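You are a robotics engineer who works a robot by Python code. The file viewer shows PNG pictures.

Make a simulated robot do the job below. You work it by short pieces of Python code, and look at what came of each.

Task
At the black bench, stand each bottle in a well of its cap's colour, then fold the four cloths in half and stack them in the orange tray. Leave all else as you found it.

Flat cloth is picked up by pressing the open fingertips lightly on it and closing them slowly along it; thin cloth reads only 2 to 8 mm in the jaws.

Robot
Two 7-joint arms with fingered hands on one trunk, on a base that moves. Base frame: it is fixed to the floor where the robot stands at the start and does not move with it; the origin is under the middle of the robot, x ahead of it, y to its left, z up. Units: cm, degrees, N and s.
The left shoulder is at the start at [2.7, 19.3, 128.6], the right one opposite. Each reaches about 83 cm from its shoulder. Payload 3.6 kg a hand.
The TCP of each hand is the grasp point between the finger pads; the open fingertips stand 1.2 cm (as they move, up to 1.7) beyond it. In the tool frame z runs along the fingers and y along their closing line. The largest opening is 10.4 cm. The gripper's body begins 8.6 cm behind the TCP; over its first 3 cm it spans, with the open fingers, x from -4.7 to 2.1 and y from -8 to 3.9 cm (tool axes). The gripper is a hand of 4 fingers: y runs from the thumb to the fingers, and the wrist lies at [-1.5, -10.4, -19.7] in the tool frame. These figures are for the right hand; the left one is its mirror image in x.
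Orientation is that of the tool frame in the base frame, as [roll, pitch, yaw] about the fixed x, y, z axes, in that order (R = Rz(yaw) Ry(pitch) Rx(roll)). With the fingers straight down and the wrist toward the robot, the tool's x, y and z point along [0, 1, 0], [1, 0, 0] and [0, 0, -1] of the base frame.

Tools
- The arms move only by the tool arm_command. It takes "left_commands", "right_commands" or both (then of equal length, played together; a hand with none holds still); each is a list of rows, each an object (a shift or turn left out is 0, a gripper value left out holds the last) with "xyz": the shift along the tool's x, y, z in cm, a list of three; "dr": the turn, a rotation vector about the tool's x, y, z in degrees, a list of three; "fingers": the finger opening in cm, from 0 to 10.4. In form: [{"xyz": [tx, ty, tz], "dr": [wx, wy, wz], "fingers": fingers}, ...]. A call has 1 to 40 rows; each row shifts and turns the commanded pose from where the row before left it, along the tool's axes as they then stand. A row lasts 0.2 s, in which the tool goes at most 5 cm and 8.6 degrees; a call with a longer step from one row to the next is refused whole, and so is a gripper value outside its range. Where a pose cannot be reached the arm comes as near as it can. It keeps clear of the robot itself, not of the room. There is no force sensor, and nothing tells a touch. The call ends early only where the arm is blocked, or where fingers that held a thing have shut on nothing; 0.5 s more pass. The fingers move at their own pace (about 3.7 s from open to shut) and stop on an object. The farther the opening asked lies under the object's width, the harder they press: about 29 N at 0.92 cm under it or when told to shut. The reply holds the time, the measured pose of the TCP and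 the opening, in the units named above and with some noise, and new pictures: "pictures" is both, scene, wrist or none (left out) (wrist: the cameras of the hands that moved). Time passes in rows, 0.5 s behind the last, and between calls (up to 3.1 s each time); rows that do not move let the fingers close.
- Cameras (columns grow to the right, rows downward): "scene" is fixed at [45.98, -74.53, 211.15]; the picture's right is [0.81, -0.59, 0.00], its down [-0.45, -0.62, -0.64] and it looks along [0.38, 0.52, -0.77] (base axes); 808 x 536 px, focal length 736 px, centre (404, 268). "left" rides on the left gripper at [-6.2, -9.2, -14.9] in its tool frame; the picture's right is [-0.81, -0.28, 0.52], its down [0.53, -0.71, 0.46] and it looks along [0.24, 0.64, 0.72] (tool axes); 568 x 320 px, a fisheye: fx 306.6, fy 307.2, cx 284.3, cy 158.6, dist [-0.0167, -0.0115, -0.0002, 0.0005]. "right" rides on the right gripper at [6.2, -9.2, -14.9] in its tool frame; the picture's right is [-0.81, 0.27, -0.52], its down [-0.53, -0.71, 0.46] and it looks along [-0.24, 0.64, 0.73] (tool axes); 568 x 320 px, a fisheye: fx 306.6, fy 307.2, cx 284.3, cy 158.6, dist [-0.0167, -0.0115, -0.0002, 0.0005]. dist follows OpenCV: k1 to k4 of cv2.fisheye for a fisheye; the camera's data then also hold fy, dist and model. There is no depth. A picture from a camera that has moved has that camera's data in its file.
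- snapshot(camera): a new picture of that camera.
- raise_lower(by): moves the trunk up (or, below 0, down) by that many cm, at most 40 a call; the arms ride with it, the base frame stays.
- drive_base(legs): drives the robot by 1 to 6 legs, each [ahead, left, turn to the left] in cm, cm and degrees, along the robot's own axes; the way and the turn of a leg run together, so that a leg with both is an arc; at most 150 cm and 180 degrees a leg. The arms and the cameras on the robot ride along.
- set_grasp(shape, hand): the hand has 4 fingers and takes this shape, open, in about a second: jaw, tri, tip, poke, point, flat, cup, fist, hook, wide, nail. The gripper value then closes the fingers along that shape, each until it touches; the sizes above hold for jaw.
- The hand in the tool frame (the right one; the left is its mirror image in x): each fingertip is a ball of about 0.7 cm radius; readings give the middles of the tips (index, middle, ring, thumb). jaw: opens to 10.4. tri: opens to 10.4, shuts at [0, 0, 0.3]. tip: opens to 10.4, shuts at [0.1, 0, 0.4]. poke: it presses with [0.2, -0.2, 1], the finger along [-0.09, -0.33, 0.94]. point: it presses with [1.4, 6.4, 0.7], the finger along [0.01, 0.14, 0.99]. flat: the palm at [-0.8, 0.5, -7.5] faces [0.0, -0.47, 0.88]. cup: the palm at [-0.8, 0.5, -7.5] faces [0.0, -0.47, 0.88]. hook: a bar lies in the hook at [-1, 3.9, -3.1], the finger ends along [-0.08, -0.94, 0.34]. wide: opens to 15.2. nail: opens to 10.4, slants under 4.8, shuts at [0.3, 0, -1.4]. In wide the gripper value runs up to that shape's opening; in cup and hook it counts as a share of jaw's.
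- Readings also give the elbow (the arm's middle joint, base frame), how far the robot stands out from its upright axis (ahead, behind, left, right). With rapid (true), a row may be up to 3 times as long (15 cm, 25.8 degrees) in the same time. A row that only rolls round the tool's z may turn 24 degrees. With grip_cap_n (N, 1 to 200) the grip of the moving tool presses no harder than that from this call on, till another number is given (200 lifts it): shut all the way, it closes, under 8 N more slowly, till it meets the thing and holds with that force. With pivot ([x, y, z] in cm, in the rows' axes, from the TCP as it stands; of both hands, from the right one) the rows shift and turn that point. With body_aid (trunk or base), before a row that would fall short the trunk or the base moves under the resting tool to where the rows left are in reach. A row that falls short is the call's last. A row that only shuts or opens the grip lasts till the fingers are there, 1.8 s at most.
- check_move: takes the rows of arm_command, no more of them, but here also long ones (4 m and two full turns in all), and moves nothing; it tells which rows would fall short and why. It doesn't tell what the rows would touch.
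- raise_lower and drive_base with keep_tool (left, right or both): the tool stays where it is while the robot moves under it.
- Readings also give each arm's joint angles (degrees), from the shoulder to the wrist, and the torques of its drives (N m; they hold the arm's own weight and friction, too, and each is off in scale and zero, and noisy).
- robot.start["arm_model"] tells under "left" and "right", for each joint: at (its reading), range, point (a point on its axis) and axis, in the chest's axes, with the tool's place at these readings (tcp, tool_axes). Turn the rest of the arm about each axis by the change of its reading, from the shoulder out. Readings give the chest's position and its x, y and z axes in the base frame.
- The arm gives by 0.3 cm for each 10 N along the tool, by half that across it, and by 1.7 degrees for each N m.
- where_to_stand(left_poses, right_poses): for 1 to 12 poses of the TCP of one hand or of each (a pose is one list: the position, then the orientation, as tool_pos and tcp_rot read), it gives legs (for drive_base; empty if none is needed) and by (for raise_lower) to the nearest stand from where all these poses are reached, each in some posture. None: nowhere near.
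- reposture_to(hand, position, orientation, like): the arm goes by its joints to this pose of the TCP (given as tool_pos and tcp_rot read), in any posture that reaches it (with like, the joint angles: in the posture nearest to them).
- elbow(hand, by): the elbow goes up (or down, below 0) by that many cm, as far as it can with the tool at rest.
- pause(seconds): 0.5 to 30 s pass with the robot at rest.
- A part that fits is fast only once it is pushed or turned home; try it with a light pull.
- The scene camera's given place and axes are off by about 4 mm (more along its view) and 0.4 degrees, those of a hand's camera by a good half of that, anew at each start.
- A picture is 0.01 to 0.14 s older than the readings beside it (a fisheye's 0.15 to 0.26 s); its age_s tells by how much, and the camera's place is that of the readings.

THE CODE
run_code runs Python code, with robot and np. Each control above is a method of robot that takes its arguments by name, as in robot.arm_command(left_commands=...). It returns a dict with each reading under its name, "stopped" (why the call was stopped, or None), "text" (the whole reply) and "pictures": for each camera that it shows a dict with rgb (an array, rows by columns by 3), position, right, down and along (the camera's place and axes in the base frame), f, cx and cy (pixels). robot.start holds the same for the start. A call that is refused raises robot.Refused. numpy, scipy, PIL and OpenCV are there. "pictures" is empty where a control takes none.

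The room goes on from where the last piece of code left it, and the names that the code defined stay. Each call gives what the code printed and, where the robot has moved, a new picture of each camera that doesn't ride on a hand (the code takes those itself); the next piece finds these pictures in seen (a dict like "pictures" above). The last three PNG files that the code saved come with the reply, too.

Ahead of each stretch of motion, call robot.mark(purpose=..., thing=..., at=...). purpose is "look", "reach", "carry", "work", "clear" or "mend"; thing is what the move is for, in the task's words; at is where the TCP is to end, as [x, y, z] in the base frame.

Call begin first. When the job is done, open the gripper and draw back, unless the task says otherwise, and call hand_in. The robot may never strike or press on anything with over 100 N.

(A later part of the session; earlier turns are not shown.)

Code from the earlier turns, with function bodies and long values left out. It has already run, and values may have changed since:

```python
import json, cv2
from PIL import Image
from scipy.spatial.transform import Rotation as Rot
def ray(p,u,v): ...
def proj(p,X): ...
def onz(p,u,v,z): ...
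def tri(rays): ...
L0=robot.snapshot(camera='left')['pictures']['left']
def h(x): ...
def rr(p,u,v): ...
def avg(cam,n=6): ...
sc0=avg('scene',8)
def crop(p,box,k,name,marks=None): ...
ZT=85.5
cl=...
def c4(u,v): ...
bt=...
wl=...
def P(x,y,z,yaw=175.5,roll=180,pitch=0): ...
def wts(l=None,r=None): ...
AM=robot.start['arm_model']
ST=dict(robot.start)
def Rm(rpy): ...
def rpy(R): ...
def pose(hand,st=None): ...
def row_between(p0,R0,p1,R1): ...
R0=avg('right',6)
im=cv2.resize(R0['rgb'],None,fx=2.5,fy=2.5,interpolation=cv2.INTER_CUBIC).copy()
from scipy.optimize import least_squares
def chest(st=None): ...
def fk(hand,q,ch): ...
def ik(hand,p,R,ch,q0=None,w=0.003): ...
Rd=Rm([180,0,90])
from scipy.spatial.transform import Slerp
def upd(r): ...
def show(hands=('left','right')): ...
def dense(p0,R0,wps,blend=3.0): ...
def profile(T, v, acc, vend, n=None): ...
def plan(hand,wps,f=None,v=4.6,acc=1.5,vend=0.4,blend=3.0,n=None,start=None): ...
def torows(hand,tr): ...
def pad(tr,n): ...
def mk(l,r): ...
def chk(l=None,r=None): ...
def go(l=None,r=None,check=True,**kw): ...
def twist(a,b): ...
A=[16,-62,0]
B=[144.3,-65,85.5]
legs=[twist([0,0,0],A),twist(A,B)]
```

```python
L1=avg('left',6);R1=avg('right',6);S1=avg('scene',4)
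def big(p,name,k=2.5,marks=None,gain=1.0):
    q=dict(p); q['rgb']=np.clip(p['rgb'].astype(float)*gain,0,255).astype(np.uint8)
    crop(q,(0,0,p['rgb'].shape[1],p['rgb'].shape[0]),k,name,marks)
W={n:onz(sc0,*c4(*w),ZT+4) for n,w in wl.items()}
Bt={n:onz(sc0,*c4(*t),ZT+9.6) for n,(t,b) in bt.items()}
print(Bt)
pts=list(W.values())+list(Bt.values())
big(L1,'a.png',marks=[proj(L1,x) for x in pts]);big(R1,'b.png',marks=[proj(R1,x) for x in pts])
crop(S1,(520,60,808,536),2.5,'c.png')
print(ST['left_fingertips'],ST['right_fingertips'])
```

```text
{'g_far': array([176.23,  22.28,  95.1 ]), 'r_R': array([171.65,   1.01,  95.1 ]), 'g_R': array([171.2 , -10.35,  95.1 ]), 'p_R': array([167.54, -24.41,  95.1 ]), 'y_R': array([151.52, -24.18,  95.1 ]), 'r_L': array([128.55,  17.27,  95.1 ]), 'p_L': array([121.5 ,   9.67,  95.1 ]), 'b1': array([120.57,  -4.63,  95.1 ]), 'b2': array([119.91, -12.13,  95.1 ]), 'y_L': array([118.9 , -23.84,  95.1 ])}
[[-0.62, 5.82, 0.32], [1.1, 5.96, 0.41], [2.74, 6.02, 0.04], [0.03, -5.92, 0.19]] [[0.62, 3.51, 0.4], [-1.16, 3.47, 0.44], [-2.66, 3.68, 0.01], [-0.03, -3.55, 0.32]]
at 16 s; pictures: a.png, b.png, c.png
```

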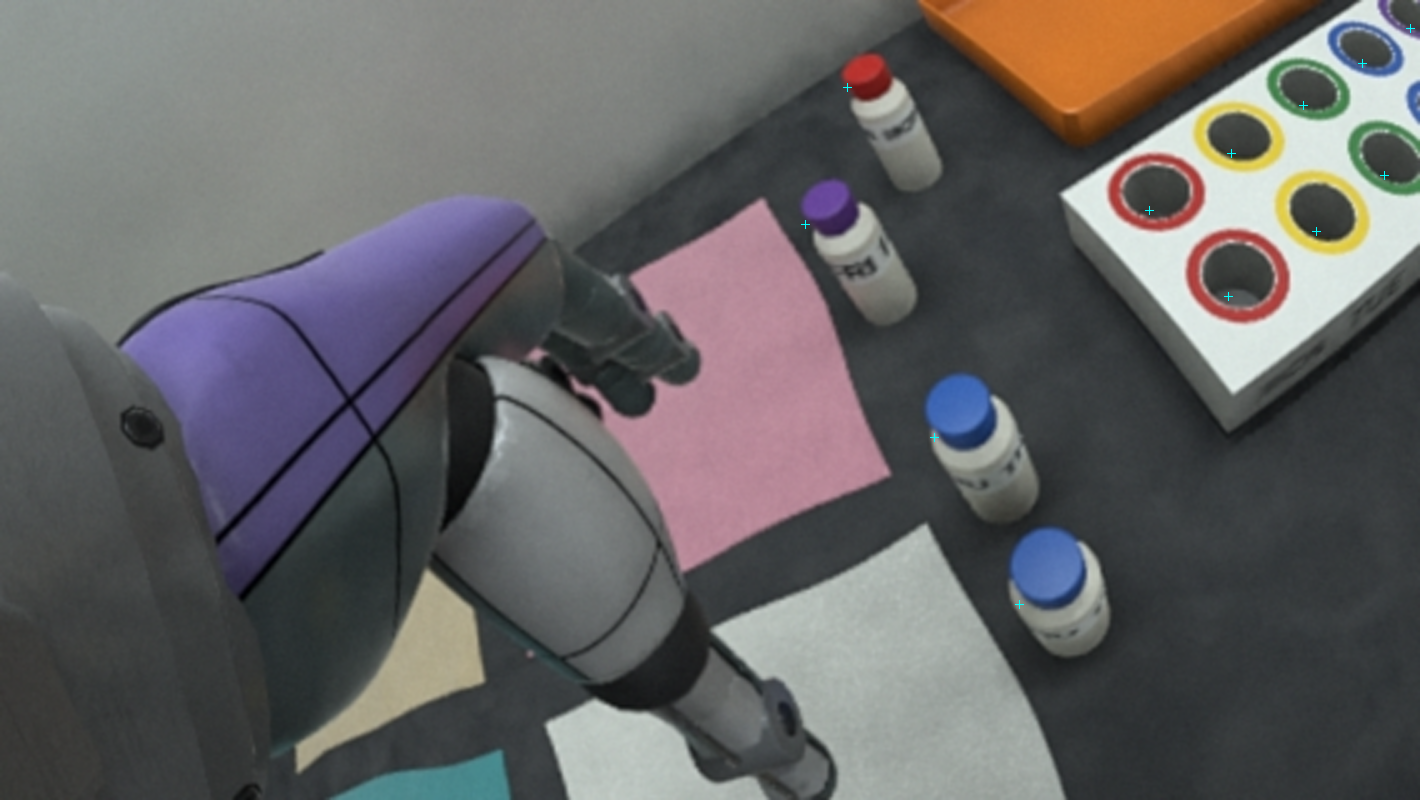

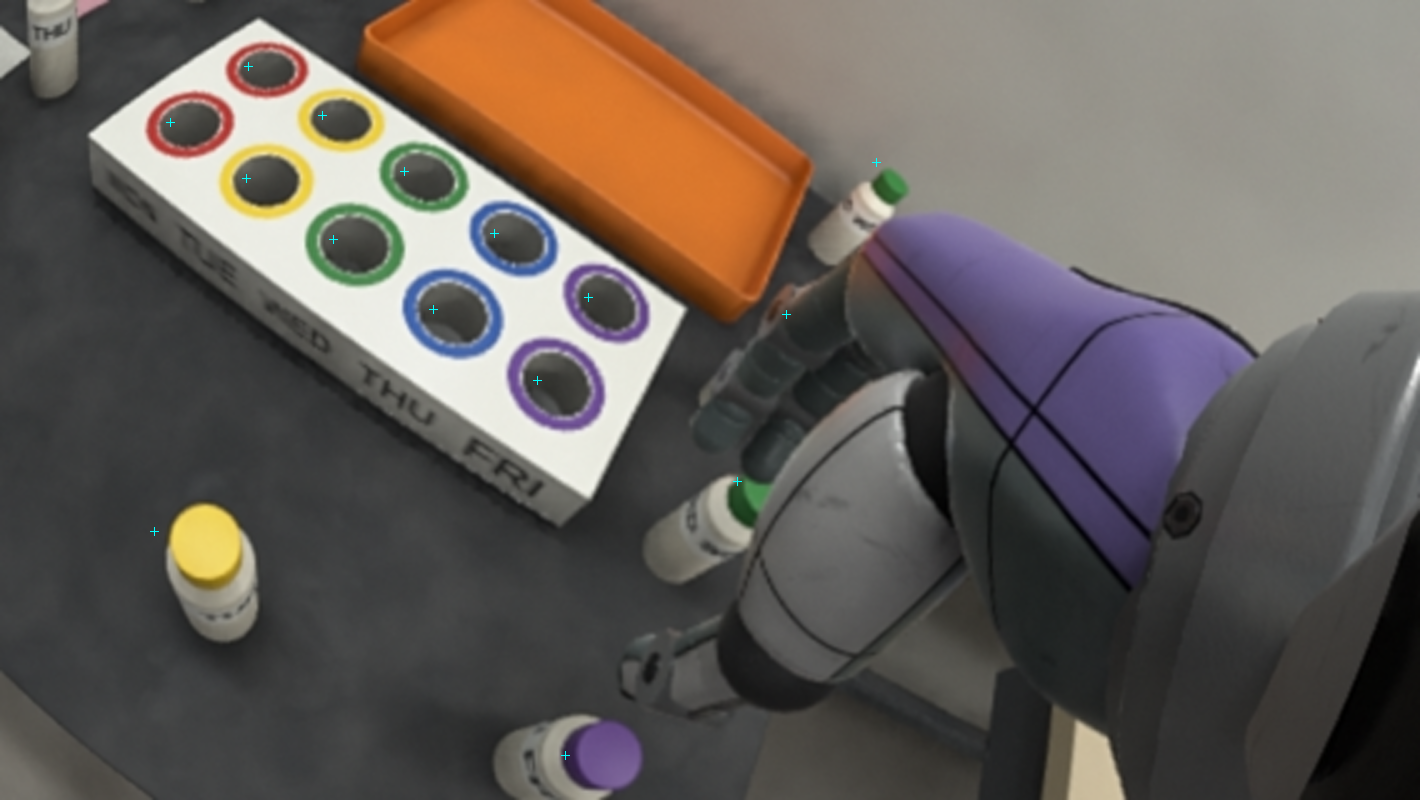

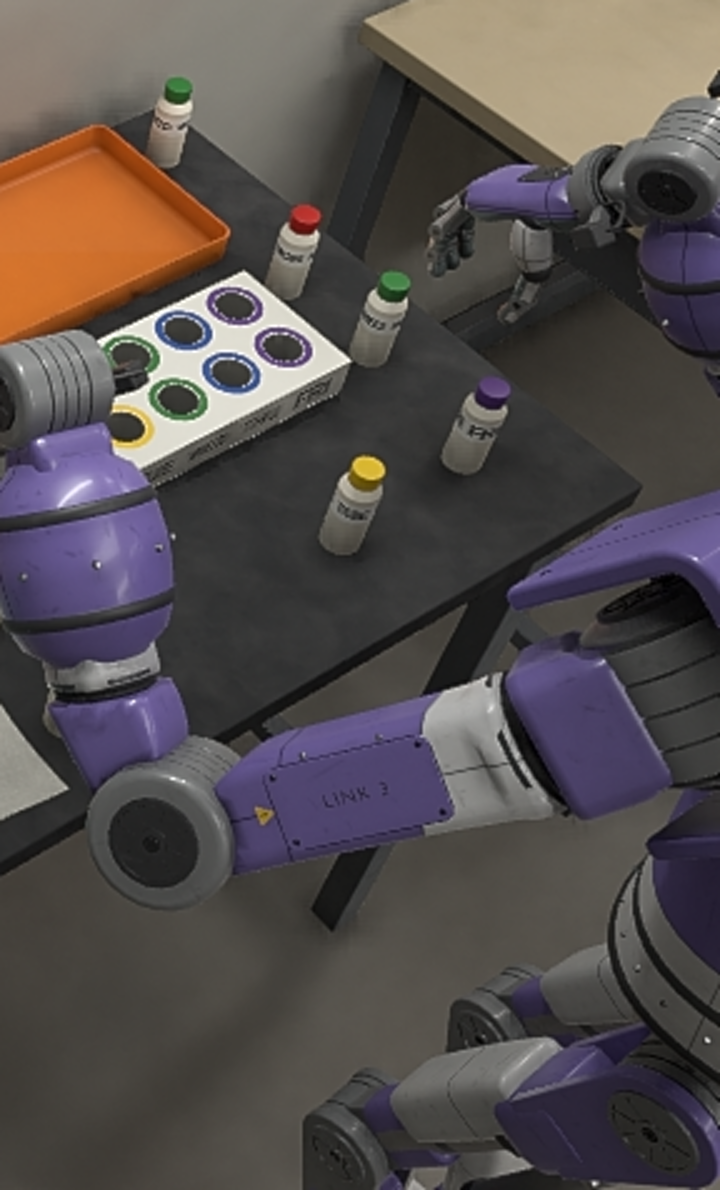

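```python
def k25(u,v): return ((u+.5)/2.5-.5,(v+.5)/2.5-.5)
CAL={'scene':np.zeros(6),'left':np.zeros(6),'right':np.zeros(6)}
def cor(p,cam,c=None):
    c=CAL[cam] if c is None else c
    A=np.stack([p['right'],p['down'],p['along']],1); U,_,Vt=np.linalg.svd(A); A=U@Vt
    A2=A@Rot.from_rotvec(np.radians(c[3:])).as_matrix()
    q=dict(p); q['position']=np.array(p['position'])+A@c[:3]; q['right'],q['down'],q['along']=A2.T
    return q
obs=[]
for n,w in wl.items(): obs.append(('scene',sc0,n,c4(*w)))
for n,(t,b) in bt.items(): obs.append(('scene',sc0,n,c4(*t)))
for n,w in dict(k1=(302,566),k2=(461,730),k3=(922,497),k4=(751,353)).items(): obs.append(('scene',sc0,n,c4(*w)))
for n,c in cl.items():
    for i,(u,v) in enumerate(c): obs.append(('scene',sc0,f'{n}{i}',(h(u),h(v))))
for n,w in dict(rF=(1156,191),rN=(1238,275),yF=(1239,136),yN=(1322,212),gF=(1308,89),bF=(1366,48),k1=(1060,194),k2=(1234,393),b1=(958,404),b2=(1046,563),p_L=(826,200),r_L=(865,71),pink1=(765,198),pink2=(891,475),white1=(927,523),white0=(545,722),tan2=(485,682),teal1=(502,750),tan3=(297,773)).items(): obs.append(('left',L1,n,k25(*w)))
for n,w in dict(rF=(267,69),rN=(190,124),yF=(341,120),yN=(266,181),gF=(424,177),gN=(355,244),bF=(513,238),bN=(453,313),pF=(606,303),pN=(556,384),k1=(260,17),k2=(88,135),k3=(590,498),k4=(686,310),y_R=(205,539),p_R=(610,755),g_far=(894,183)).items(): obs.append(('right',R1,n,k25(*w)))
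for n,w in dict(tan3=(996,196),teal0=(1025,167),tan2=(814,27),tan0=(691,375),tan1=(593,156),pink0=(578,125),pink3=(790,9)).items(): obs.append(('left',L0,n,(h(w[0]),h(w[1]))))
for n,w in dict(tan3=(328,155),teal0=(376,180),tan2=(502,18),teal1=(551,48),white0=(565,32),white2=(771,95)).items(): obs.append(('right',R0,n,(h(w[0]),h(w[1]))))
names=sorted({o[2] for o in obs})
def grp(n): return 0 if n[:-1] in cl else (2 if n in bt else 1)
def bundle(obs):
    x0=np.r_[np.zeros(18),85.6,89.5,95.1]
    for n in names:
        o=[o for o in obs if o[2]==n][0]; x0=np.r_[x0,onz(o[1],*o[3],x0[18+grp(n)])[:2]]
    def f(x):
        c=dict(scene=x[:6],left=x[6:12],right=x[12:18]); res=[]; cache={}
        for cam,p,n,uv in obs:
            if id(p) not in cache: cache[id(p)]=cor(p,cam,c[cam])
            i=names.index(n); X=np.r_[x[21+2*i:23+2*i],x[18+grp(n)]]
            res+=list((proj(cache[id(p)],X)-uv)/(0.7 if grp(n)!=1 else 0.35))
        return np.r_[res,x[:6]/[.3,.3,.5,.3,.3,.3],x[6:12]/.18,x[12:18]/.18]
    s=least_squares(f,x0,loss='soft_l1'); return s
s=bundle(obs); x=s.x
print(x[:6],x[6:12],x[12:18],x[18:21],np.sqrt(np.mean(s.fun**2)))
cov=np.linalg.inv(s.jac.T@s.jac); print('sd',np.sqrt(np.diag(cov))[:25])
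LM={n:np.r_[x[21+2*i:23+2*i],x[18+grp(n)]] for i,n in enumerate(names)}
for n in names: print(n,LM[n],end='; ')
print()
print([(o[0],o[2],s.fun[2*i:2*i+2]) for i,o in enumerate(obs) if np.abs(s.fun[2*i:2*i+2]).max()>1.5])
CAL=dict(scene=x[:6].copy(),left=x[6:12].copy(),right=x[12:18].copy())
```

```text
[ 0.33 -0.16  0.8   0.25  0.16  0.18] [0.03 0.17 0.08 0.03 0.21 0.04] [ 0.01 -0.01 -0.63  0.17 -0.08 -0.26] [85.2  90.05 94.55] 0.5477669147455337
sd [0.39 0.31 0.41 0.11 0.13 0.1  0.15 0.15 0.17 0.12 0.14 0.1  0.14 0.16 0.23 0.18 0.13 0.13 0.2  0.2  0.22 0.11 0.16 0.12 0.15]
b1 [122.13  -3.93  94.55]; b2 [121.46 -11.43  94.55]; bF [156.69   0.13  90.05]; bN [156.19  -6.42  90.05]; gF [150.35   0.65  90.05]; gN [149.83  -5.89  90.05]; g_R [173.08  -9.83  94.55]; g_far [178.45  23.05  94.55]; k1 [133.76   5.31  90.05]; k2 [132.65  -9.16  90.05]; k3 [166.35 -11.82  90.05]; k4 [167.54   2.49  90.05]; pF [163.05  -0.41  90.05]; pN [162.54  -6.96  90.05]; p_L [123.22  10.48  94.55]; p_R [169.39 -23.92  94.55]; pink0 [95.15 28.55 85.2 ]; pink1 [120.8   25.52  85.2 ]; pink2 [117.6    0.46  85.2 ]; pink3 [91.92  3.47 85.2 ]; rF [137.65   1.7   90.05]; rN [137.12  -4.89  90.05]; r_L [130.3   18.01  94.55]; r_R [173.63   1.61  94.55]; tan0 [63.38 30.39 85.2 ]; tan1 [89.33 28.82 85.2 ]; tan2 [87.33  3.63 85.2 ]; tan3 [61.6   5.14 85.2 ]; teal0 [62.02  1.67 85.2 ]; teal1 [87.66 -1.68 85.2 ]; teal2 [ 84.1  -26.66  85.2 ]; teal3 [ 58.48 -23.17  85.2 ]; white0 [91.94 -1.52 85.2 ]; white1 [117.87  -3.08  85.2 ]; white2 [115.98 -28.26  85.2 ]; white3 [ 90.04 -26.82  85.2 ]; yF [144.01   1.18  90.05]; yN [143.48  -5.42  90.05]; y_L [120.33 -23.25  94.55]; y_R [152.89 -23.61  94.55]; 
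[('scene', 'y_R', array([-1.66,  0.44])), ('scene', 'k2', array([1.76, 0.16])), ('right', 'white0', array([-1.51, -0.41]))]
at 16 s; pictures: none, as the robot has not moved
```

```python
from scipy.ndimage import map_coordinates, gaussian_filter1d
def samp(img,uv):
    uv=np.asarray(uv); sh=uv.shape[:-1]
    return np.stack([map_coordinates(img[...,k].astype(float),[uv[...,1].ravel(),uv[...,0].ravel()],order=1,mode='nearest').reshape(sh) for k in range(img.shape[2])],-1)
def rect(p,cam,c,z,half,k=20,yaw=0):
    q=cor(p,cam); n=int(2*half[0]*k); m=int(2*half[1]*k)
    gx,gy=np.meshgrid((np.arange(n)+.5)/k-half[0],half[1]-(np.arange(m)+.5)/k)
    cs,sn=np.cos(np.radians(yaw)),np.sin(np.radians(yaw))
    X=np.stack([c[0]+cs*gx-sn*gy,c[1]+sn*gx+cs*gy,np.full_like(gx,z)],-1)
    uv=proj(q,X).astype(np.float32)
    return cv2.remap(p['rgb'],uv[...,0],uv[...,1],cv2.INTER_CUBIC)
a=np.vstack([rect(p,c,[150.1,-2.6],90.05,(19,8.5),k=28,yaw=-4.7) for p,c in[(sc0,'scene'),(L1,'left'),(R1,'right')]])
Image.fromarray(a).save('a.png')
# radial profiles
for p,c,n in[(L1,'left','rN'),(R1,'right','bN'),(R1,'right','pN')]:
    rs=np.arange(1.5,3.1,0.1); an=np.linspace(0,2*np.pi,60,endpoint=False)
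    X=LM[n]+np.stack([rs[:,None]*np.cos(an),rs[:,None]*np.sin(an),0*rs[:,None]*an],-1)
    v=samp(p['rgb'],proj(cor(p,c),X)).mean(1)
    print(n,[(round(r,1),tuple(int(t) for t in w)) for r,w in zip(rs.tolist(),v)])
crop(R1,(40,180,130,270),10,'b.png'); crop(L1,(340,130,470,275),7,'c.png')
```

```text
rN [(1.5, (65, 68, 66)), (1.6, (67, 68, 66)), (1.7, (81, 77, 74)), (1.8, (116, 101, 98)), (1.9, (160, 126, 123)), (2.0, (180, 122, 120)), (2.1, (176, 96, 94)), (2.2, (172, 76, 74)), (2.3, (171, 68, 66)), (2.4, (168, 68, 66)), (2.5, (168, 82, 80)), (2.6, (182, 120, 117)), (2.7, (208, 171, 168)), (2.8, (225, 210, 207)), (2.9, (227, 226, 223)), (3.0, (223, 230, 227))]
bN [(1.5, (75, 75, 71)), (1.6, (77, 78, 76)), (1.7, (89, 92, 94)), (1.8, (110, 117, 127)), (1.9, (126, 138, 161)), (2.0, (122, 140, 177)), (2.1, (101, 126, 176)), (2.2, (81, 110, 171)), (2.3, (70, 101, 166)), (2.4, (72, 102, 164)), (2.5, (90, 115, 168)), (2.6, (128, 147, 186)), (2.7, (177, 189, 211)), (2.8, (214, 220, 229)), (2.9, (231, 234, 234)), (3.0, (235, 237, 232))]
pN [(1.5, (69, 69, 65)), (1.6, (72, 72, 70)), (1.7, (86, 84, 86)), (1.8, (112, 106, 116)), (1.9, (138, 127, 149)), (2.0, (143, 126, 162)), (2.1, (133, 110, 160)), (2.2, (119, 92, 152)), (2.3, (111, 82, 147)), (2.4, (111, 83, 145)), (2.5, (123, 100, 151)), (2.6, (152, 135, 172)), (2.7, (189, 178, 199)), (2.8, (217, 212, 219)), (2.9, (230, 228, 227)), (3.0, (234, 234, 228))]
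at 16 s; pictures: a.png, b.png, c.png
```

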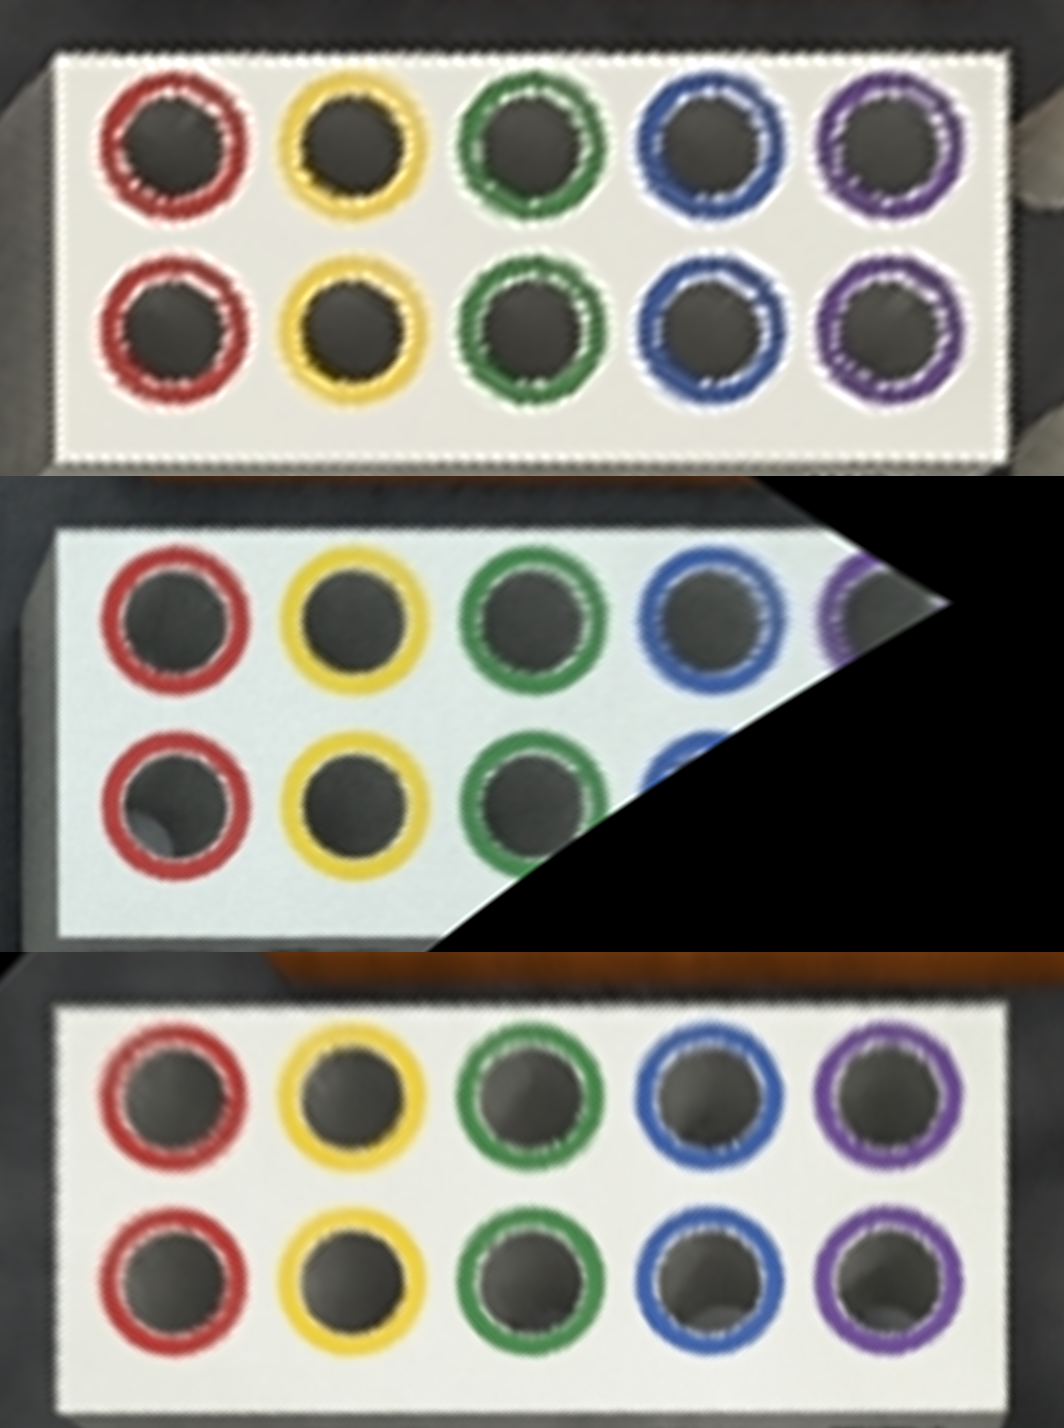

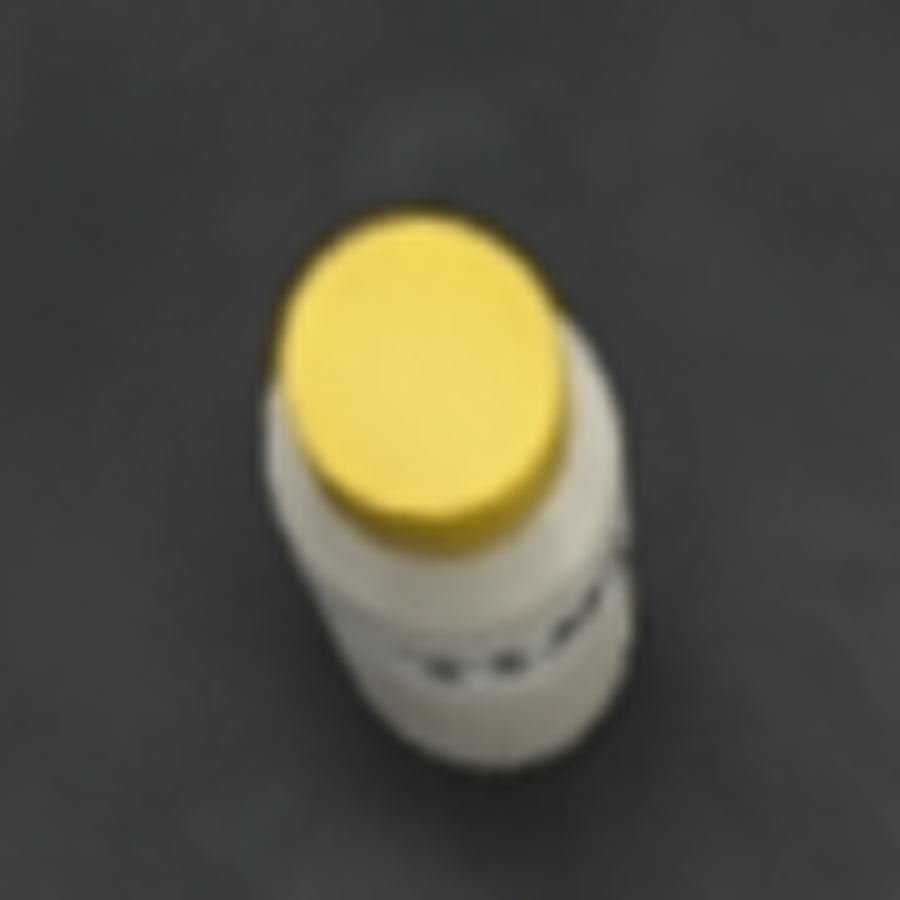

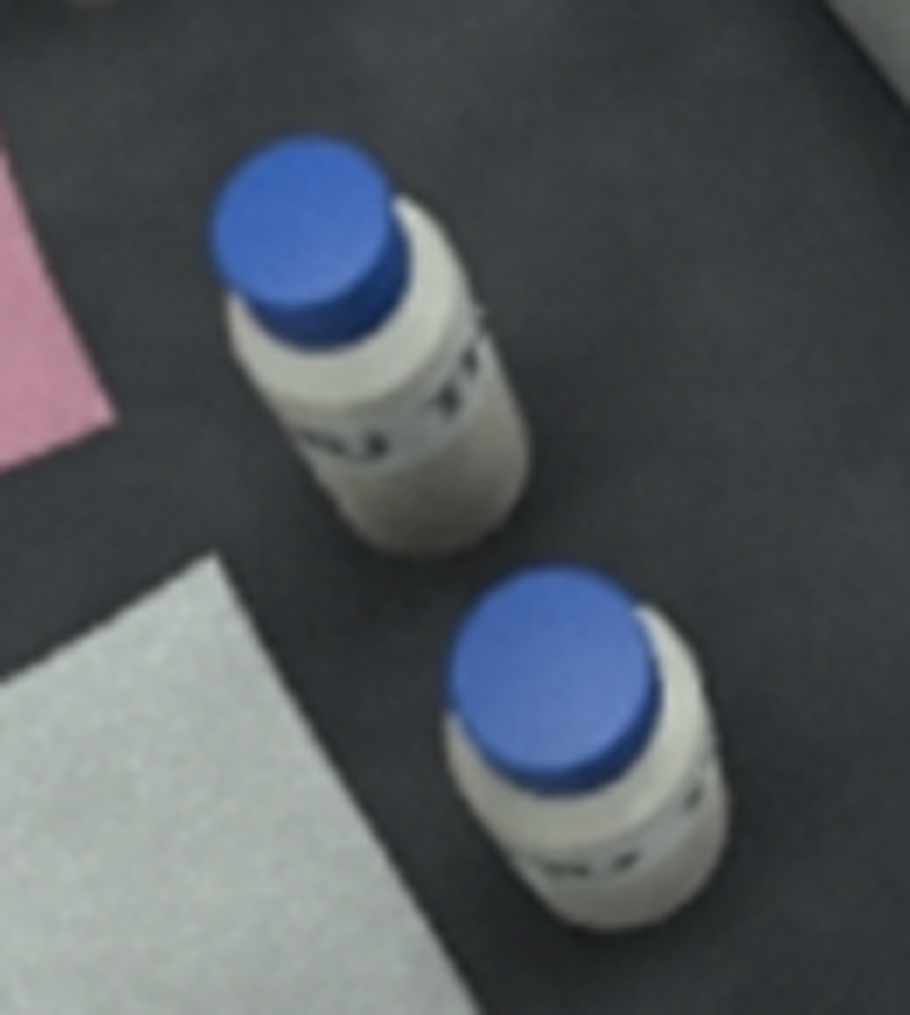

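```python
from scipy.spatial import ConvexHull
ANG=np.linspace(0,2*np.pi,48,endpoint=False)
def circ(c,r,ax=(0,0,1)):
    ax=np.array(ax,float);ax/=np.linalg.norm(ax); e1=np.cross([0,1,0],ax);e1/=np.linalg.norm(e1);e2=np.cross(ax,e1)
    return np.array(c)+r*(np.cos(ANG)[:,None]*e1+np.sin(ANG)[:,None]*e2)
def hull(q,X):
    uv=proj(q,X); H=ConvexHull(uv); return uv[H.vertices],H.equations
def sdist(eq,pts): return (pts@eq[:,:2].T+eq[:,2]).max(1)
def outline(V,step=1.5):
    P_=np.vstack([V,V[:1]]); d=np.r_[0,np.cumsum(np.linalg.norm(np.diff(P_,axis=0),axis=1))]
    s=np.arange(0,d[-1],step); f=lambda s:np.stack([np.interp(s%d[-1],d,P_[:,k]) for k in range(2)],1)
    t=f(s+.7)-f(s-.7); t/=np.linalg.norm(t,axis=1)[:,None]
    return f(s),np.stack([t[:,1],-t[:,0]],1)
COL=dict(r=(190,40,40),y=(235,200,50),g=(45,130,65),b=(50,95,185),p=(115,60,165))
def chan(img,kind):
    im=img.astype(float)
    if kind=='lum': return im.mean(2)
    if kind=='dark': return -im.min(2)
    c=np.array(COL[kind],float); c-=c.mean(); c/=np.linalg.norm(c)
    return im@c
def edges(ch,V,rng=3,thr=6,step=1.5):
    pts,nr=outline(V,step); ts=np.arange(-rng-1,rng+1.01,0.25)
    uv=pts[:,None]+ts[None,:,None]*nr[:,None]
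    ok=(uv[...,0].min(1)>0)&(uv[...,0].max(1)<ch.shape[1]-1)&(uv[...,1].min(1)>0)&(uv[...,1].max(1)<ch.shape[0]-1)
    v=map_coordinates(ch,[uv[...,1],uv[...,0]],order=1,mode='nearest')
    g=-gaussian_filter1d(v,2.5,axis=1,order=1,mode='nearest')*4
    out=[]
    for i in np.where(ok)[0]:
        j=4+np.argmax(g[i,4:-4])
        if g[i,j]<thr or j==4 or j==len(ts)-5: continue
        den=g[i,j-1]-2*g[i,j]+g[i,j+1]; dj=0.5*(g[i,j-1]-g[i,j+1])/den if den<0 else 0
        out.append(pts[i]+(ts[j]+dj*.25)*nr[i])
    return np.array(out).reshape(-1,2)
G=dict(rb=1.7,hb=7.2,H=9.3,rc=1.2,hc=1.4,zt=85.2,zr=90.0,rr=2.66)
def capX(xy,G,zt=None,ax=np.array([0,0,1.])):
    b=np.r_[xy[:2],G['zt'] if zt is None else zt]
    return np.vstack([circ(b+ax*G['H'],G['rc'],ax),circ(b+ax*(G['H']-G['hc']),G['rc'],ax)])
def bodyX(xy,G,zt=None,ax=np.array([0,0,1.])):
    b=np.r_[xy[:2],G['zt'] if zt is None else zt]
    return np.vstack([circ(b,G['rb'],ax),circ(b+ax*G['hb'],G['rb'],ax)])
def ringX(xy,G): return circ(np.r_[xy[:2],G['zr']],G['rr'])
VIEWS=[('scene',sc0,list(wl),[n for n in bt if n!='r_L'],['r_L']),('left',L1,['rF','rN','yF','yN','gF','bF'],['b1','b2','p_L','r_L'],[]),('right',R1,list(wl),['y_R'],['p_R','g_far'])]
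def collect(cam,p,rings,full,caps,G,rng=3):
    q=cor(p,cam); E=[]
    for n in rings: E.append((cam,p,'ring',n,edges(chan(p['rgb'],'dark'),hull(q,ringX(LM[n],G))[0],min(rng,1.5) if cam=='scene' else rng,step=2.5)))
    for n in full+caps: E.append((cam,p,'cap',n,edges(chan(p['rgb'],n[0]),hull(q,capX(LM[n],G))[0],rng)))
    for n in full:
        e=edges(chan(p['rgb'],'lum'),hull(q,bodyX(LM[n],G))[0],rng,thr=5)
        Vc,eq=hull(q,np.vstack([capX(LM[n],G)]))
        if len(e): e=e[sdist(eq,e)>2.5]
        E.append((cam,p,'body',n,e))
    return [e for e in E if len(e[4])>4]
MOD=dict(ring=ringX,cap=capX,body=bodyX)
def bigfit(E,freeG=('rb','hb','H','rc','hc','zt','zr','rr'),pobs=()):
    global G
    nm=sorted({e[3] for e in E}|{o[2] for o in pobs})
    x0=np.r_[CAL['scene'],CAL['left'],CAL['right'],[G[k] for k in freeG],np.concatenate([LM[n][:2] for n in nm])]; o=18+len(freeG)
    def f(x):
        c=dict(scene=x[:6],left=x[6:12],right=x[12:18]); g=dict(G); g.update(zip(freeG,x[18:o])); cache={}; res=[]
        for cam,p,kind,n,e in E:
            if id(p) not in cache: cache[id(p)]=cor(p,cam,c[cam])
            i=nm.index(n); res.append(sdist(hull(cache[id(p)],MOD[kind](x[o+2*i:o+2*i+2],g))[1],e)/0.3*min(1,np.sqrt(5/len(e))))
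        for cam,p,n,uv in pobs:
            if id(p) not in cache: cache[id(p)]=cor(p,cam,c[cam])
            i=nm.index(n); res.append((proj(cache[id(p)],np.r_[x[o+2*i:o+2*i+2],g['zt']+0.2])-uv)/0.8)
        return np.concatenate(res+[x[:6]/[.3,.3,.5,.3,.3,.3],x[6:18]/.2])
    s=least_squares(f,x0,loss='cauchy',f_scale=0.7,max_nfev=12,diff_step=None); x=s.x
    CAL.update(scene=x[:6].copy(),left=x[6:12].copy(),right=x[12:18].copy()); G.update({k:float(v) for k,v in zip(freeG,x[18:o])})
    for i,n in enumerate(nm): LM[n][:2]=x[o+2*i:o+2*i+2]
    print(CAL,{k:round(v,2) for k,v in G.items()},'rms',np.sqrt(np.mean(s.fun**2)))
import time;t0=time.time()
pobs=[o for o in obs if grp(o[2])==0]
for it in range(2):
    E=sum([collect(*v,G,3 if it==0 else 2) for v in VIEWS],[]); bigfit(E,pobs=pobs); print(time.time()-t0)
for n in list(wl)+list(bt): print(n,LM[n][:2],end='; ')
def overlay(cam,p,items,box,k,name,E=None):
    q=cor(p,cam); x0,y0,x1,y1=box
    im=cv2.resize(p['rgb'][y0:y1,x0:x1],None,fx=k,fy=k,interpolation=cv2.INTER_CUBIC).copy()
    for X in items:
        V=hull(q,X)[0]; cv2.polylines(im,[np.round(((V-[x0,y0]+.5)*k-.5)*16).astype(np.int32)],True,(0,255,255),1,cv2.LINE_AA,4)
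    for e in E or []:
        for u in e: cv2.circle(im,tuple(int(round(t)) for t in (u-[x0,y0]+.5)*k-.5),1,(255,0,255),-1)
    Image.fromarray(im).save(name)
overlay('left',L1,[m(LM[n],G) for n in ['b1','b2','p_L','r_L'] for m in(capX,bodyX)]+[ringX(LM[n],G) for n in ['rF','rN']],(300,10,530,275),4,'a.png')
overlay('right',R1,[m(LM[n],G) for n in ['y_R','p_R','g_R','g_far'] for m in(capX,bodyX)]+[ringX(LM[n],G) for n in wl],(40,10,380,320),3.5,'b.png')
```

```text
{'scene': array([ 0.29, -0.4 ,  0.88,  0.22,  0.14,  0.19]), 'left': array([-0.1 ,  0.07,  0.19,  0.06,  0.24,  0.06]), 'right': array([ 0.06,  0.06, -0.55,  0.4 , -0.07, -0.14])} {'rb': 1.82, 'hb': 6.97, 'H': 9.49, 'rc': 1.31, 'hc': 1.41, 'zt': 85.28, 'zr': 90.13, 'rr': 2.65} rms 0.38061334083987847
14.88374376296997
{'scene': array([ 0.28, -0.31,  1.67,  0.22,  0.13,  0.11]), 'left': array([0.02, 0.03, 0.6 , 0.  , 0.24, 0.01]), 'right': array([-0.06, -0.02, -0.09,  0.47, -0.15, -0.2 ])} {'rb': 1.81, 'hb': 6.89, 'H': 9.46, 'rc': 1.31, 'hc': 1.4, 'zt': 85.03, 'zr': 89.87, 'rr': 2.64} rms 0.2967262233308674
30.31499719619751
rF [137.57   2.08]; rN [137.06  -4.49]; yF [143.92   1.57]; yN [143.41  -4.99]; gF [150.27   1.06]; gN [149.76  -5.5 ]; bF [156.62   0.55]; bN [156.12  -6.01]; pF [162.96   0.04]; pN [162.45  -6.52]; g_far [178.34  23.51]; r_R [173.49   2.01]; g_R [172.99  -9.28]; p_R [169.23 -23.52]; y_R [152.95 -23.28]; r_L [130.23  18.38]; p_L [123.15  10.75]; b1 [122.05  -3.61]; b2 [121.41 -11.08]; y_L [120.25 -22.96];
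at 16 s; pictures: a.png, b.png
```

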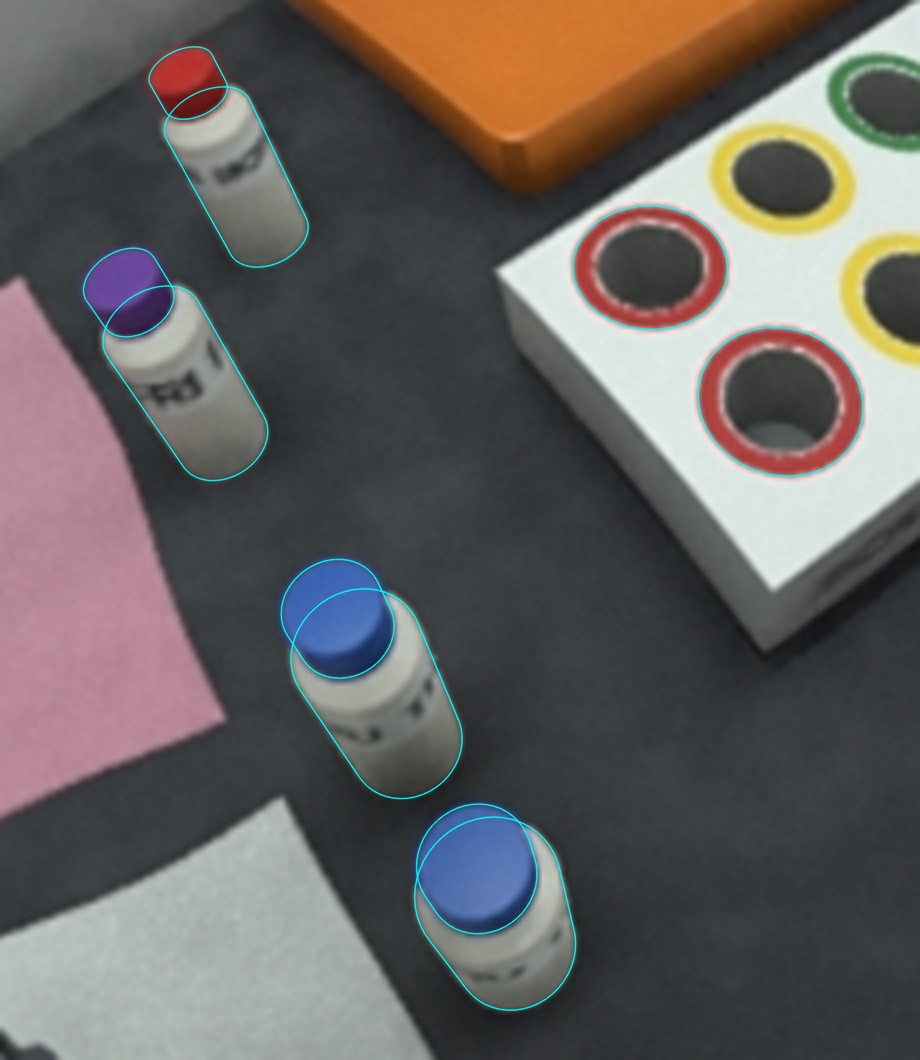

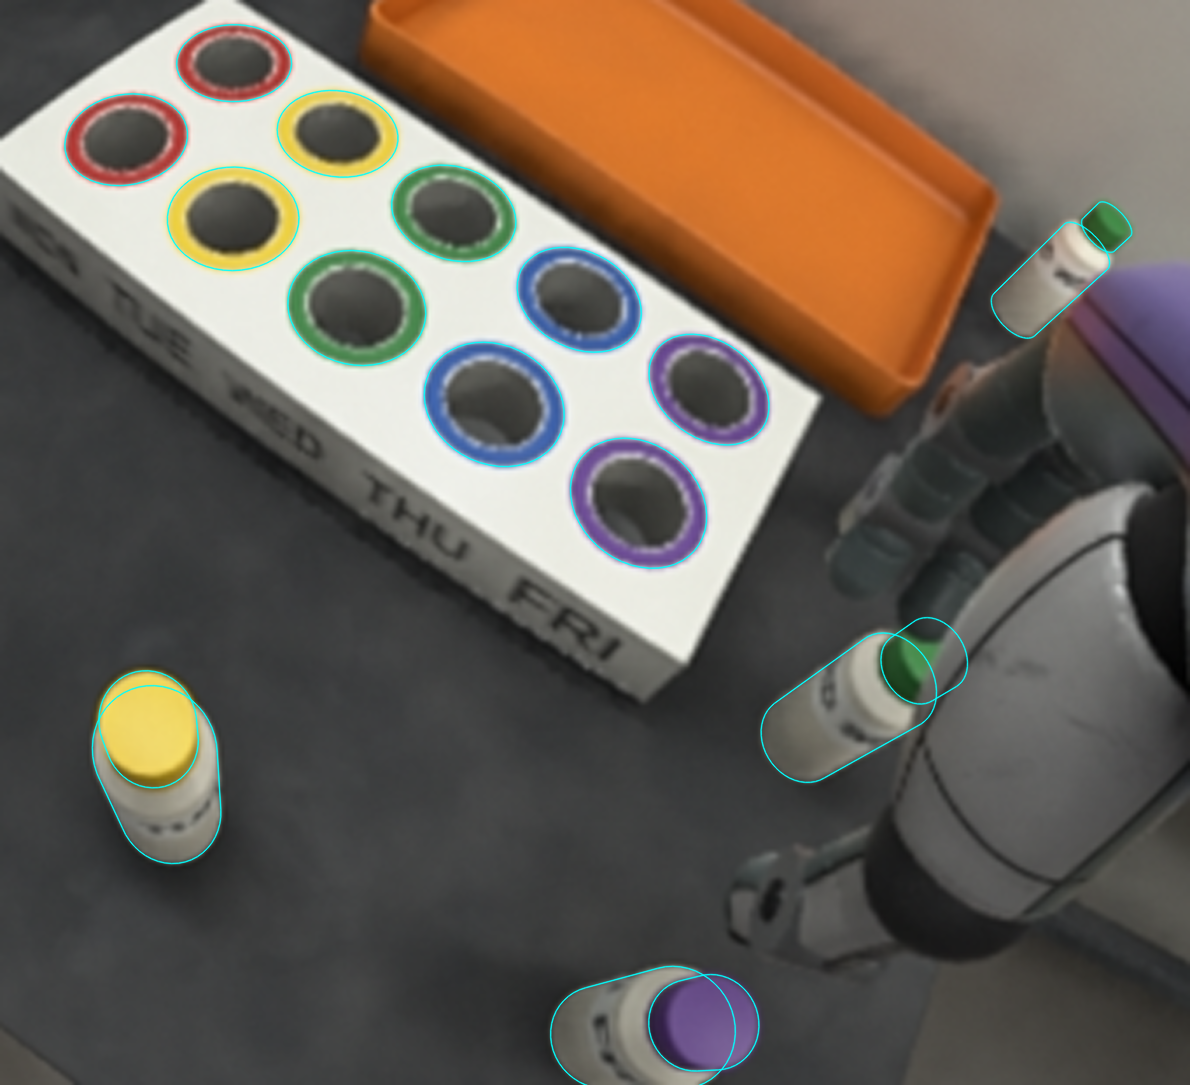

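```python
def ball(c,r=0.7,n=200):
    i=np.arange(n)+.5; ph=np.arccos(1-2*i/n); th=np.pi*(1+5**.5)*i
    return np.array(c)+r*np.stack([np.cos(th)*np.sin(ph),np.sin(th)*np.sin(ph),np.cos(ph)],1)
def tipsW(hand,st=None):
    st=st or ST; p,R=pose(hand,st); return [p+R@np.array(t) for t in st[hand+'_fingertips']]
def bright(p,g=0.6):
    q=dict(p); q['rgb']=(255*(p['rgb']/255.)**g).astype(np.uint8); return q
overlay('right',bright(R1),[ball(t) for t in tipsW('right')],(230,140,350,300),7,'a.png')
overlay('left',bright(L1),[ball(t) for t in tipsW('left')],(220,110,350,320),5,'b.png')
overlay('scene',bright(S1),[ball(t) for t in tipsW('right')],(670,110,790,210),9,'c.png')
```

```text
at 16 s; pictures: a.png, b.png, c.png
```

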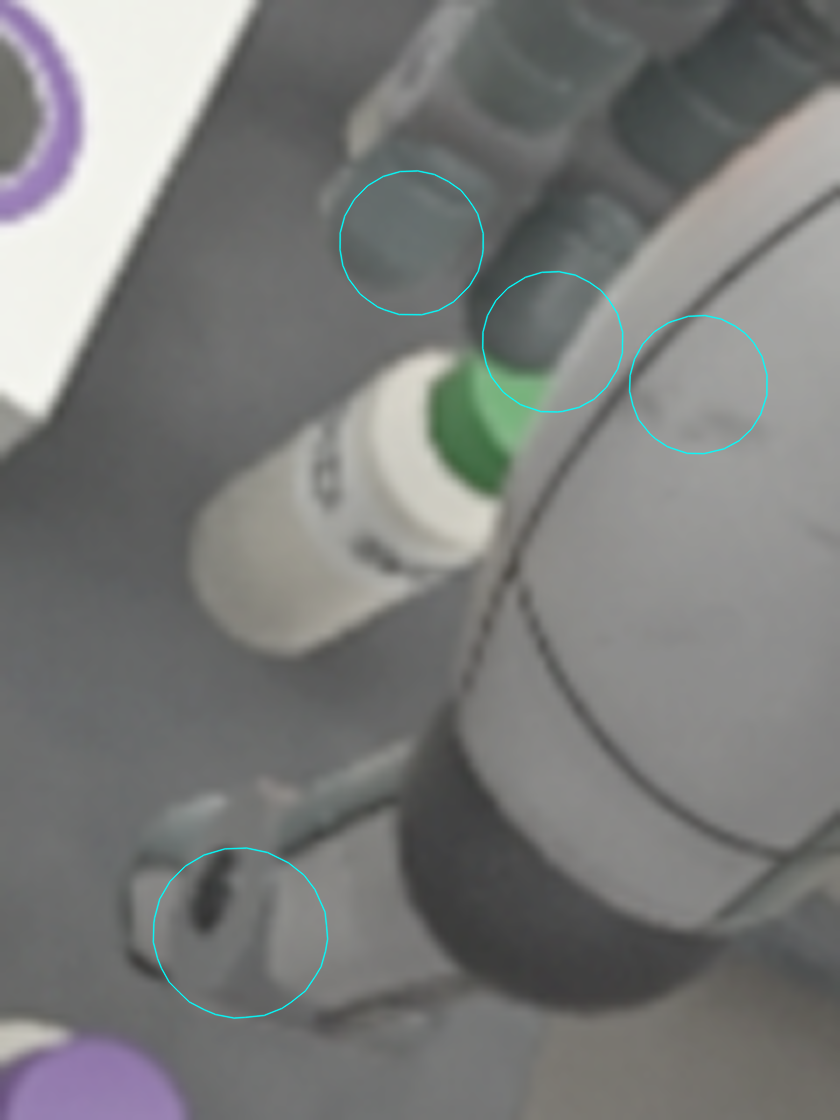

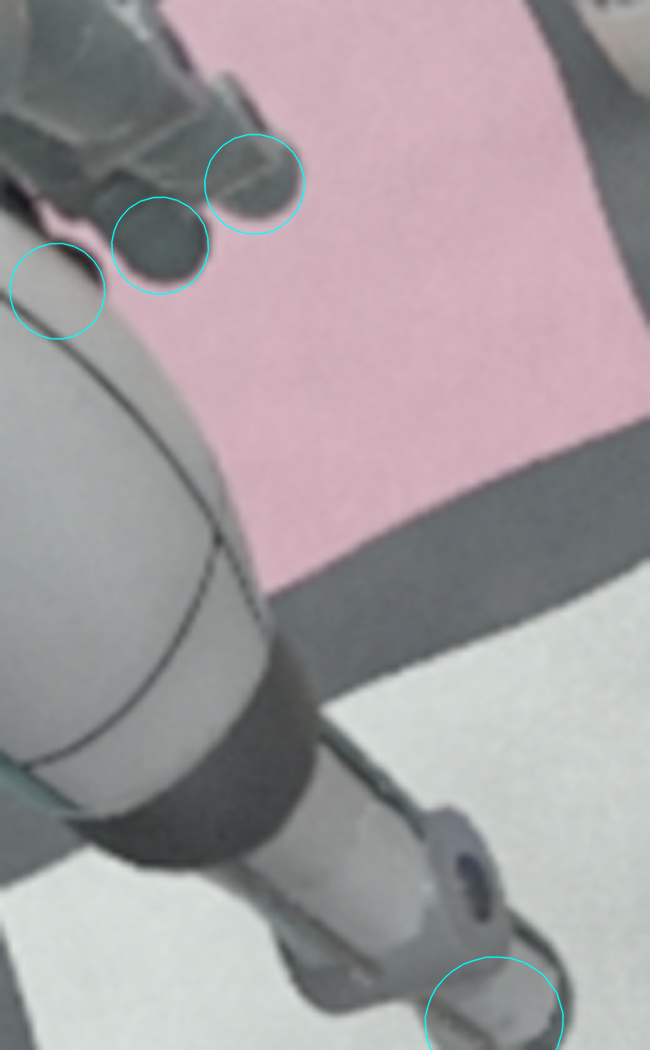

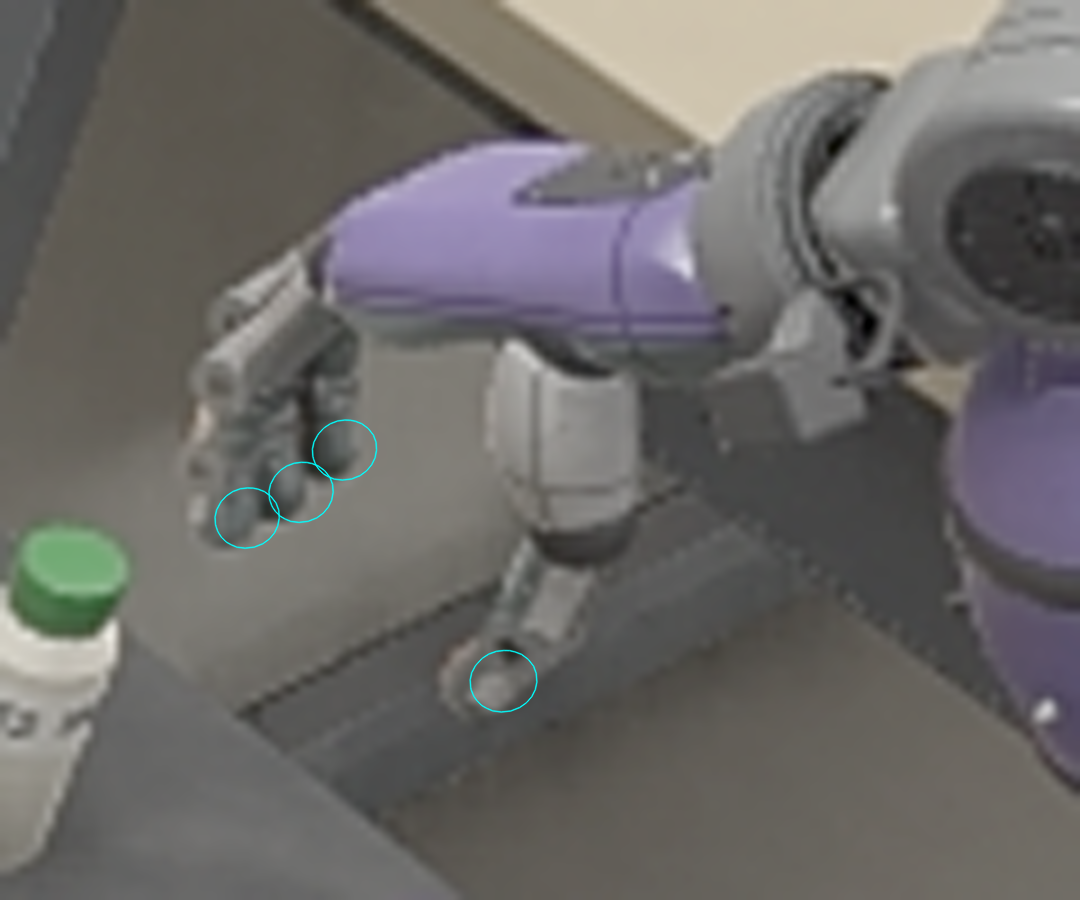

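```python
FIX=[] # (cam,pic,X,uv,sigma)
tr_=tipsW('right'); tl_=tipsW('left')
for i,d in[(0,(-15/7,-22/7)),(1,(-16/7,-38/7))]: FIX.append(('right',R1,tr_[i],proj(cor(R1,'right'),tr_[i])+d,1.0))
for i,d in[(0,(0,-15/5)),(1,(0,-8/5))]: FIX.append(('left',L1,tl_[i],proj(cor(L1,'left'),tl_[i])+d,1.0))
FIX.append(('scene',S1,tr_[0],proj(cor(S1,'scene'),tr_[0])+(-1.6,0),1.0))
def rob(r,c=0.3): return np.sign(r)*c*np.sqrt(np.log1p((r/c)**2))
def bigfit(E,freeG=('rb','hb','H','rc','hc','zt','zr','rr'),pobs=(),nfev=8):
    nm=sorted({e[3] for e in E}|{o[2] for o in pobs})
    x0=np.r_[CAL['scene'],CAL['left'],CAL['right'],[G[k] for k in freeG],np.concatenate([LM[n][:2] for n in nm])]; o=18+len(freeG)
    memo={}
    def f(x):
        c=dict(scene=x[:6],left=x[6:12],right=x[12:18]); g=dict(G); g.update(zip(freeG,x[18:o])); cache={}; res=[]
        def cq(p,cam):
            if id(p) not in cache: cache[id(p)]=cor(p,cam,c[cam])
            return cache[id(p)]
        for j,(cam,p,kind,n,e) in enumerate(E):
            i=nm.index(n); key=(j,c[cam].tobytes(),x[18:o].tobytes(),x[o+2*i:o+2*i+2].tobytes())
            if key not in memo: memo[key]=rob(sdist(hull(cq(p,cam),MOD[kind](x[o+2*i:o+2*i+2],g))[1],e))/0.3*min(1,np.sqrt(4/len(e)))
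            res.append(memo[key])
        for cam,p,n,uv in pobs:
            i=nm.index(n); res.append(rob(proj(cq(p,cam),np.r_[x[o+2*i:o+2*i+2],g['zt']+0.2])-uv,1.)/0.8)
        for cam,p,X,uv,sg in FIX: res.append((proj(cq(p,cam),X)-uv)/sg)
        return np.concatenate(res+[x[:6]/[.3,.3,.5,.3,.3,.3],x[6:18]/.2])
    s=least_squares(f,x0,max_nfev=nfev); x=s.x
    CAL.update(scene=x[:6].copy(),left=x[6:12].copy(),right=x[12:18].copy()); G.update({k:float(v) for k,v in zip(freeG,x[18:o])})
    for i,n in enumerate(nm): LM[n][:2]=x[o+2*i:o+2*i+2]
    print(CAL,{k:round(v,2) for k,v in G.items()},'rms',np.sqrt(np.mean(s.fun**2)),'fix',[proj(cor(p,cam),X)-uv for cam,p,X,uv,sg in FIX])
bigfit(E,pobs=pobs,nfev=15)
for n in list(wl)+list(bt): print(n,LM[n][:2],end='; ')
```

```text
{'scene': array([ 0.28, -0.17,  0.79,  0.22,  0.15,  0.14]), 'left': array([ 0.06,  0.19,  0.22, -0.01,  0.2 ,  0.04]), 'right': array([ 0.06,  0.19, -0.45,  0.32, -0.13, -0.21])} {'rb': 1.82, 'hb': 6.95, 'H': 9.53, 'rc': 1.32, 'hc': 1.39, 'zt': 84.98, 'zr': 89.88, 'rr': 2.66} rms 0.20170802002675006 fix [array([ 0.24, -0.95]), array([0.11, 1.2 ]), array([-0.14,  0.98]), array([ 0.19, -0.57]), array([-0.46, -0.24])]
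rF [137.66   1.83]; rN [137.13  -4.77]; yF [144.03   1.31]; yN [143.52  -5.27]; gF [150.41   0.8 ]; gN [149.89  -5.78]; bF [156.79   0.29]; bN [156.27  -6.3 ]; pF [163.16  -0.23]; pN [162.64  -6.82]; g_far [178.59  23.32]; r_R [173.74   1.74]; g_R [173.23  -9.6 ]; p_R [169.45 -23.9 ]; y_R [153.06 -23.65]; r_L [130.28  18.23]; p_L [123.16  10.56]; b1 [122.05  -3.87]; b2 [121.41 -11.39]; y_L [120.24 -23.31];
at 16 s; pictures: none, as the robot has not moved
```

```python
def RD(yaw): return Rm([180,0,yaw])
SG=dict(right=1,left=-1)
def gpos(hand,xy,R,z): 
    return np.r_[xy[:2],z]-R@np.array([-0.25*SG[hand],0.05,0])
ZG=94.12
R=RD(176.6); g=gpos('right',LM['p_R'],R,ZG)
robot.mark(purpose='reach',thing='purple bottle',at=g.tolist())
go(r=plan('right',[(g+[0,0,4.5],R),(g,R)],f=4.4,blend=2))
show(['right']); print(ST['right_fingertips'])
R2=avg('right',4)
overlay('right',bright(R2,0.8),[m(LM['p_R'],G) for m in(capX,bodyX)]+[ball(t) for t in tipsW('right')],(170,140,350,310),6,'a.png')
big(R2,'b.png',2)
```

```text
check: ['every row is in reach']
right rows 7 err [-0.01 -0.05  0.01] 0.14 w 4.4
["right joints allow a turn about the tool's z of: [100.0, -220.0]"]
right [169.19, -23.98, 94.13] [-180.0, 0.1, 176.7] w 4.4 q [13.8, 25.7, -2.1, 127.7, 18.9, -87.5, 16.9] el [176.1, -59.4, 100.4]
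t 18.4 base [143.09, -63.02, 86.7] chest [143.16, -62.4, 129.04] [0.0565, 0.9699, -0.2369] [-50.8, 2.9] [59.0, 26.0, 44.0, 39.0]
[[0.67, 2.94, 0.38], [-1.15, 2.91, 0.44], [-2.67, 3.0, 0.0], [-0.05, -2.99, 0.37]]
at 18 s; pictures: scene, a.png, b.png
```

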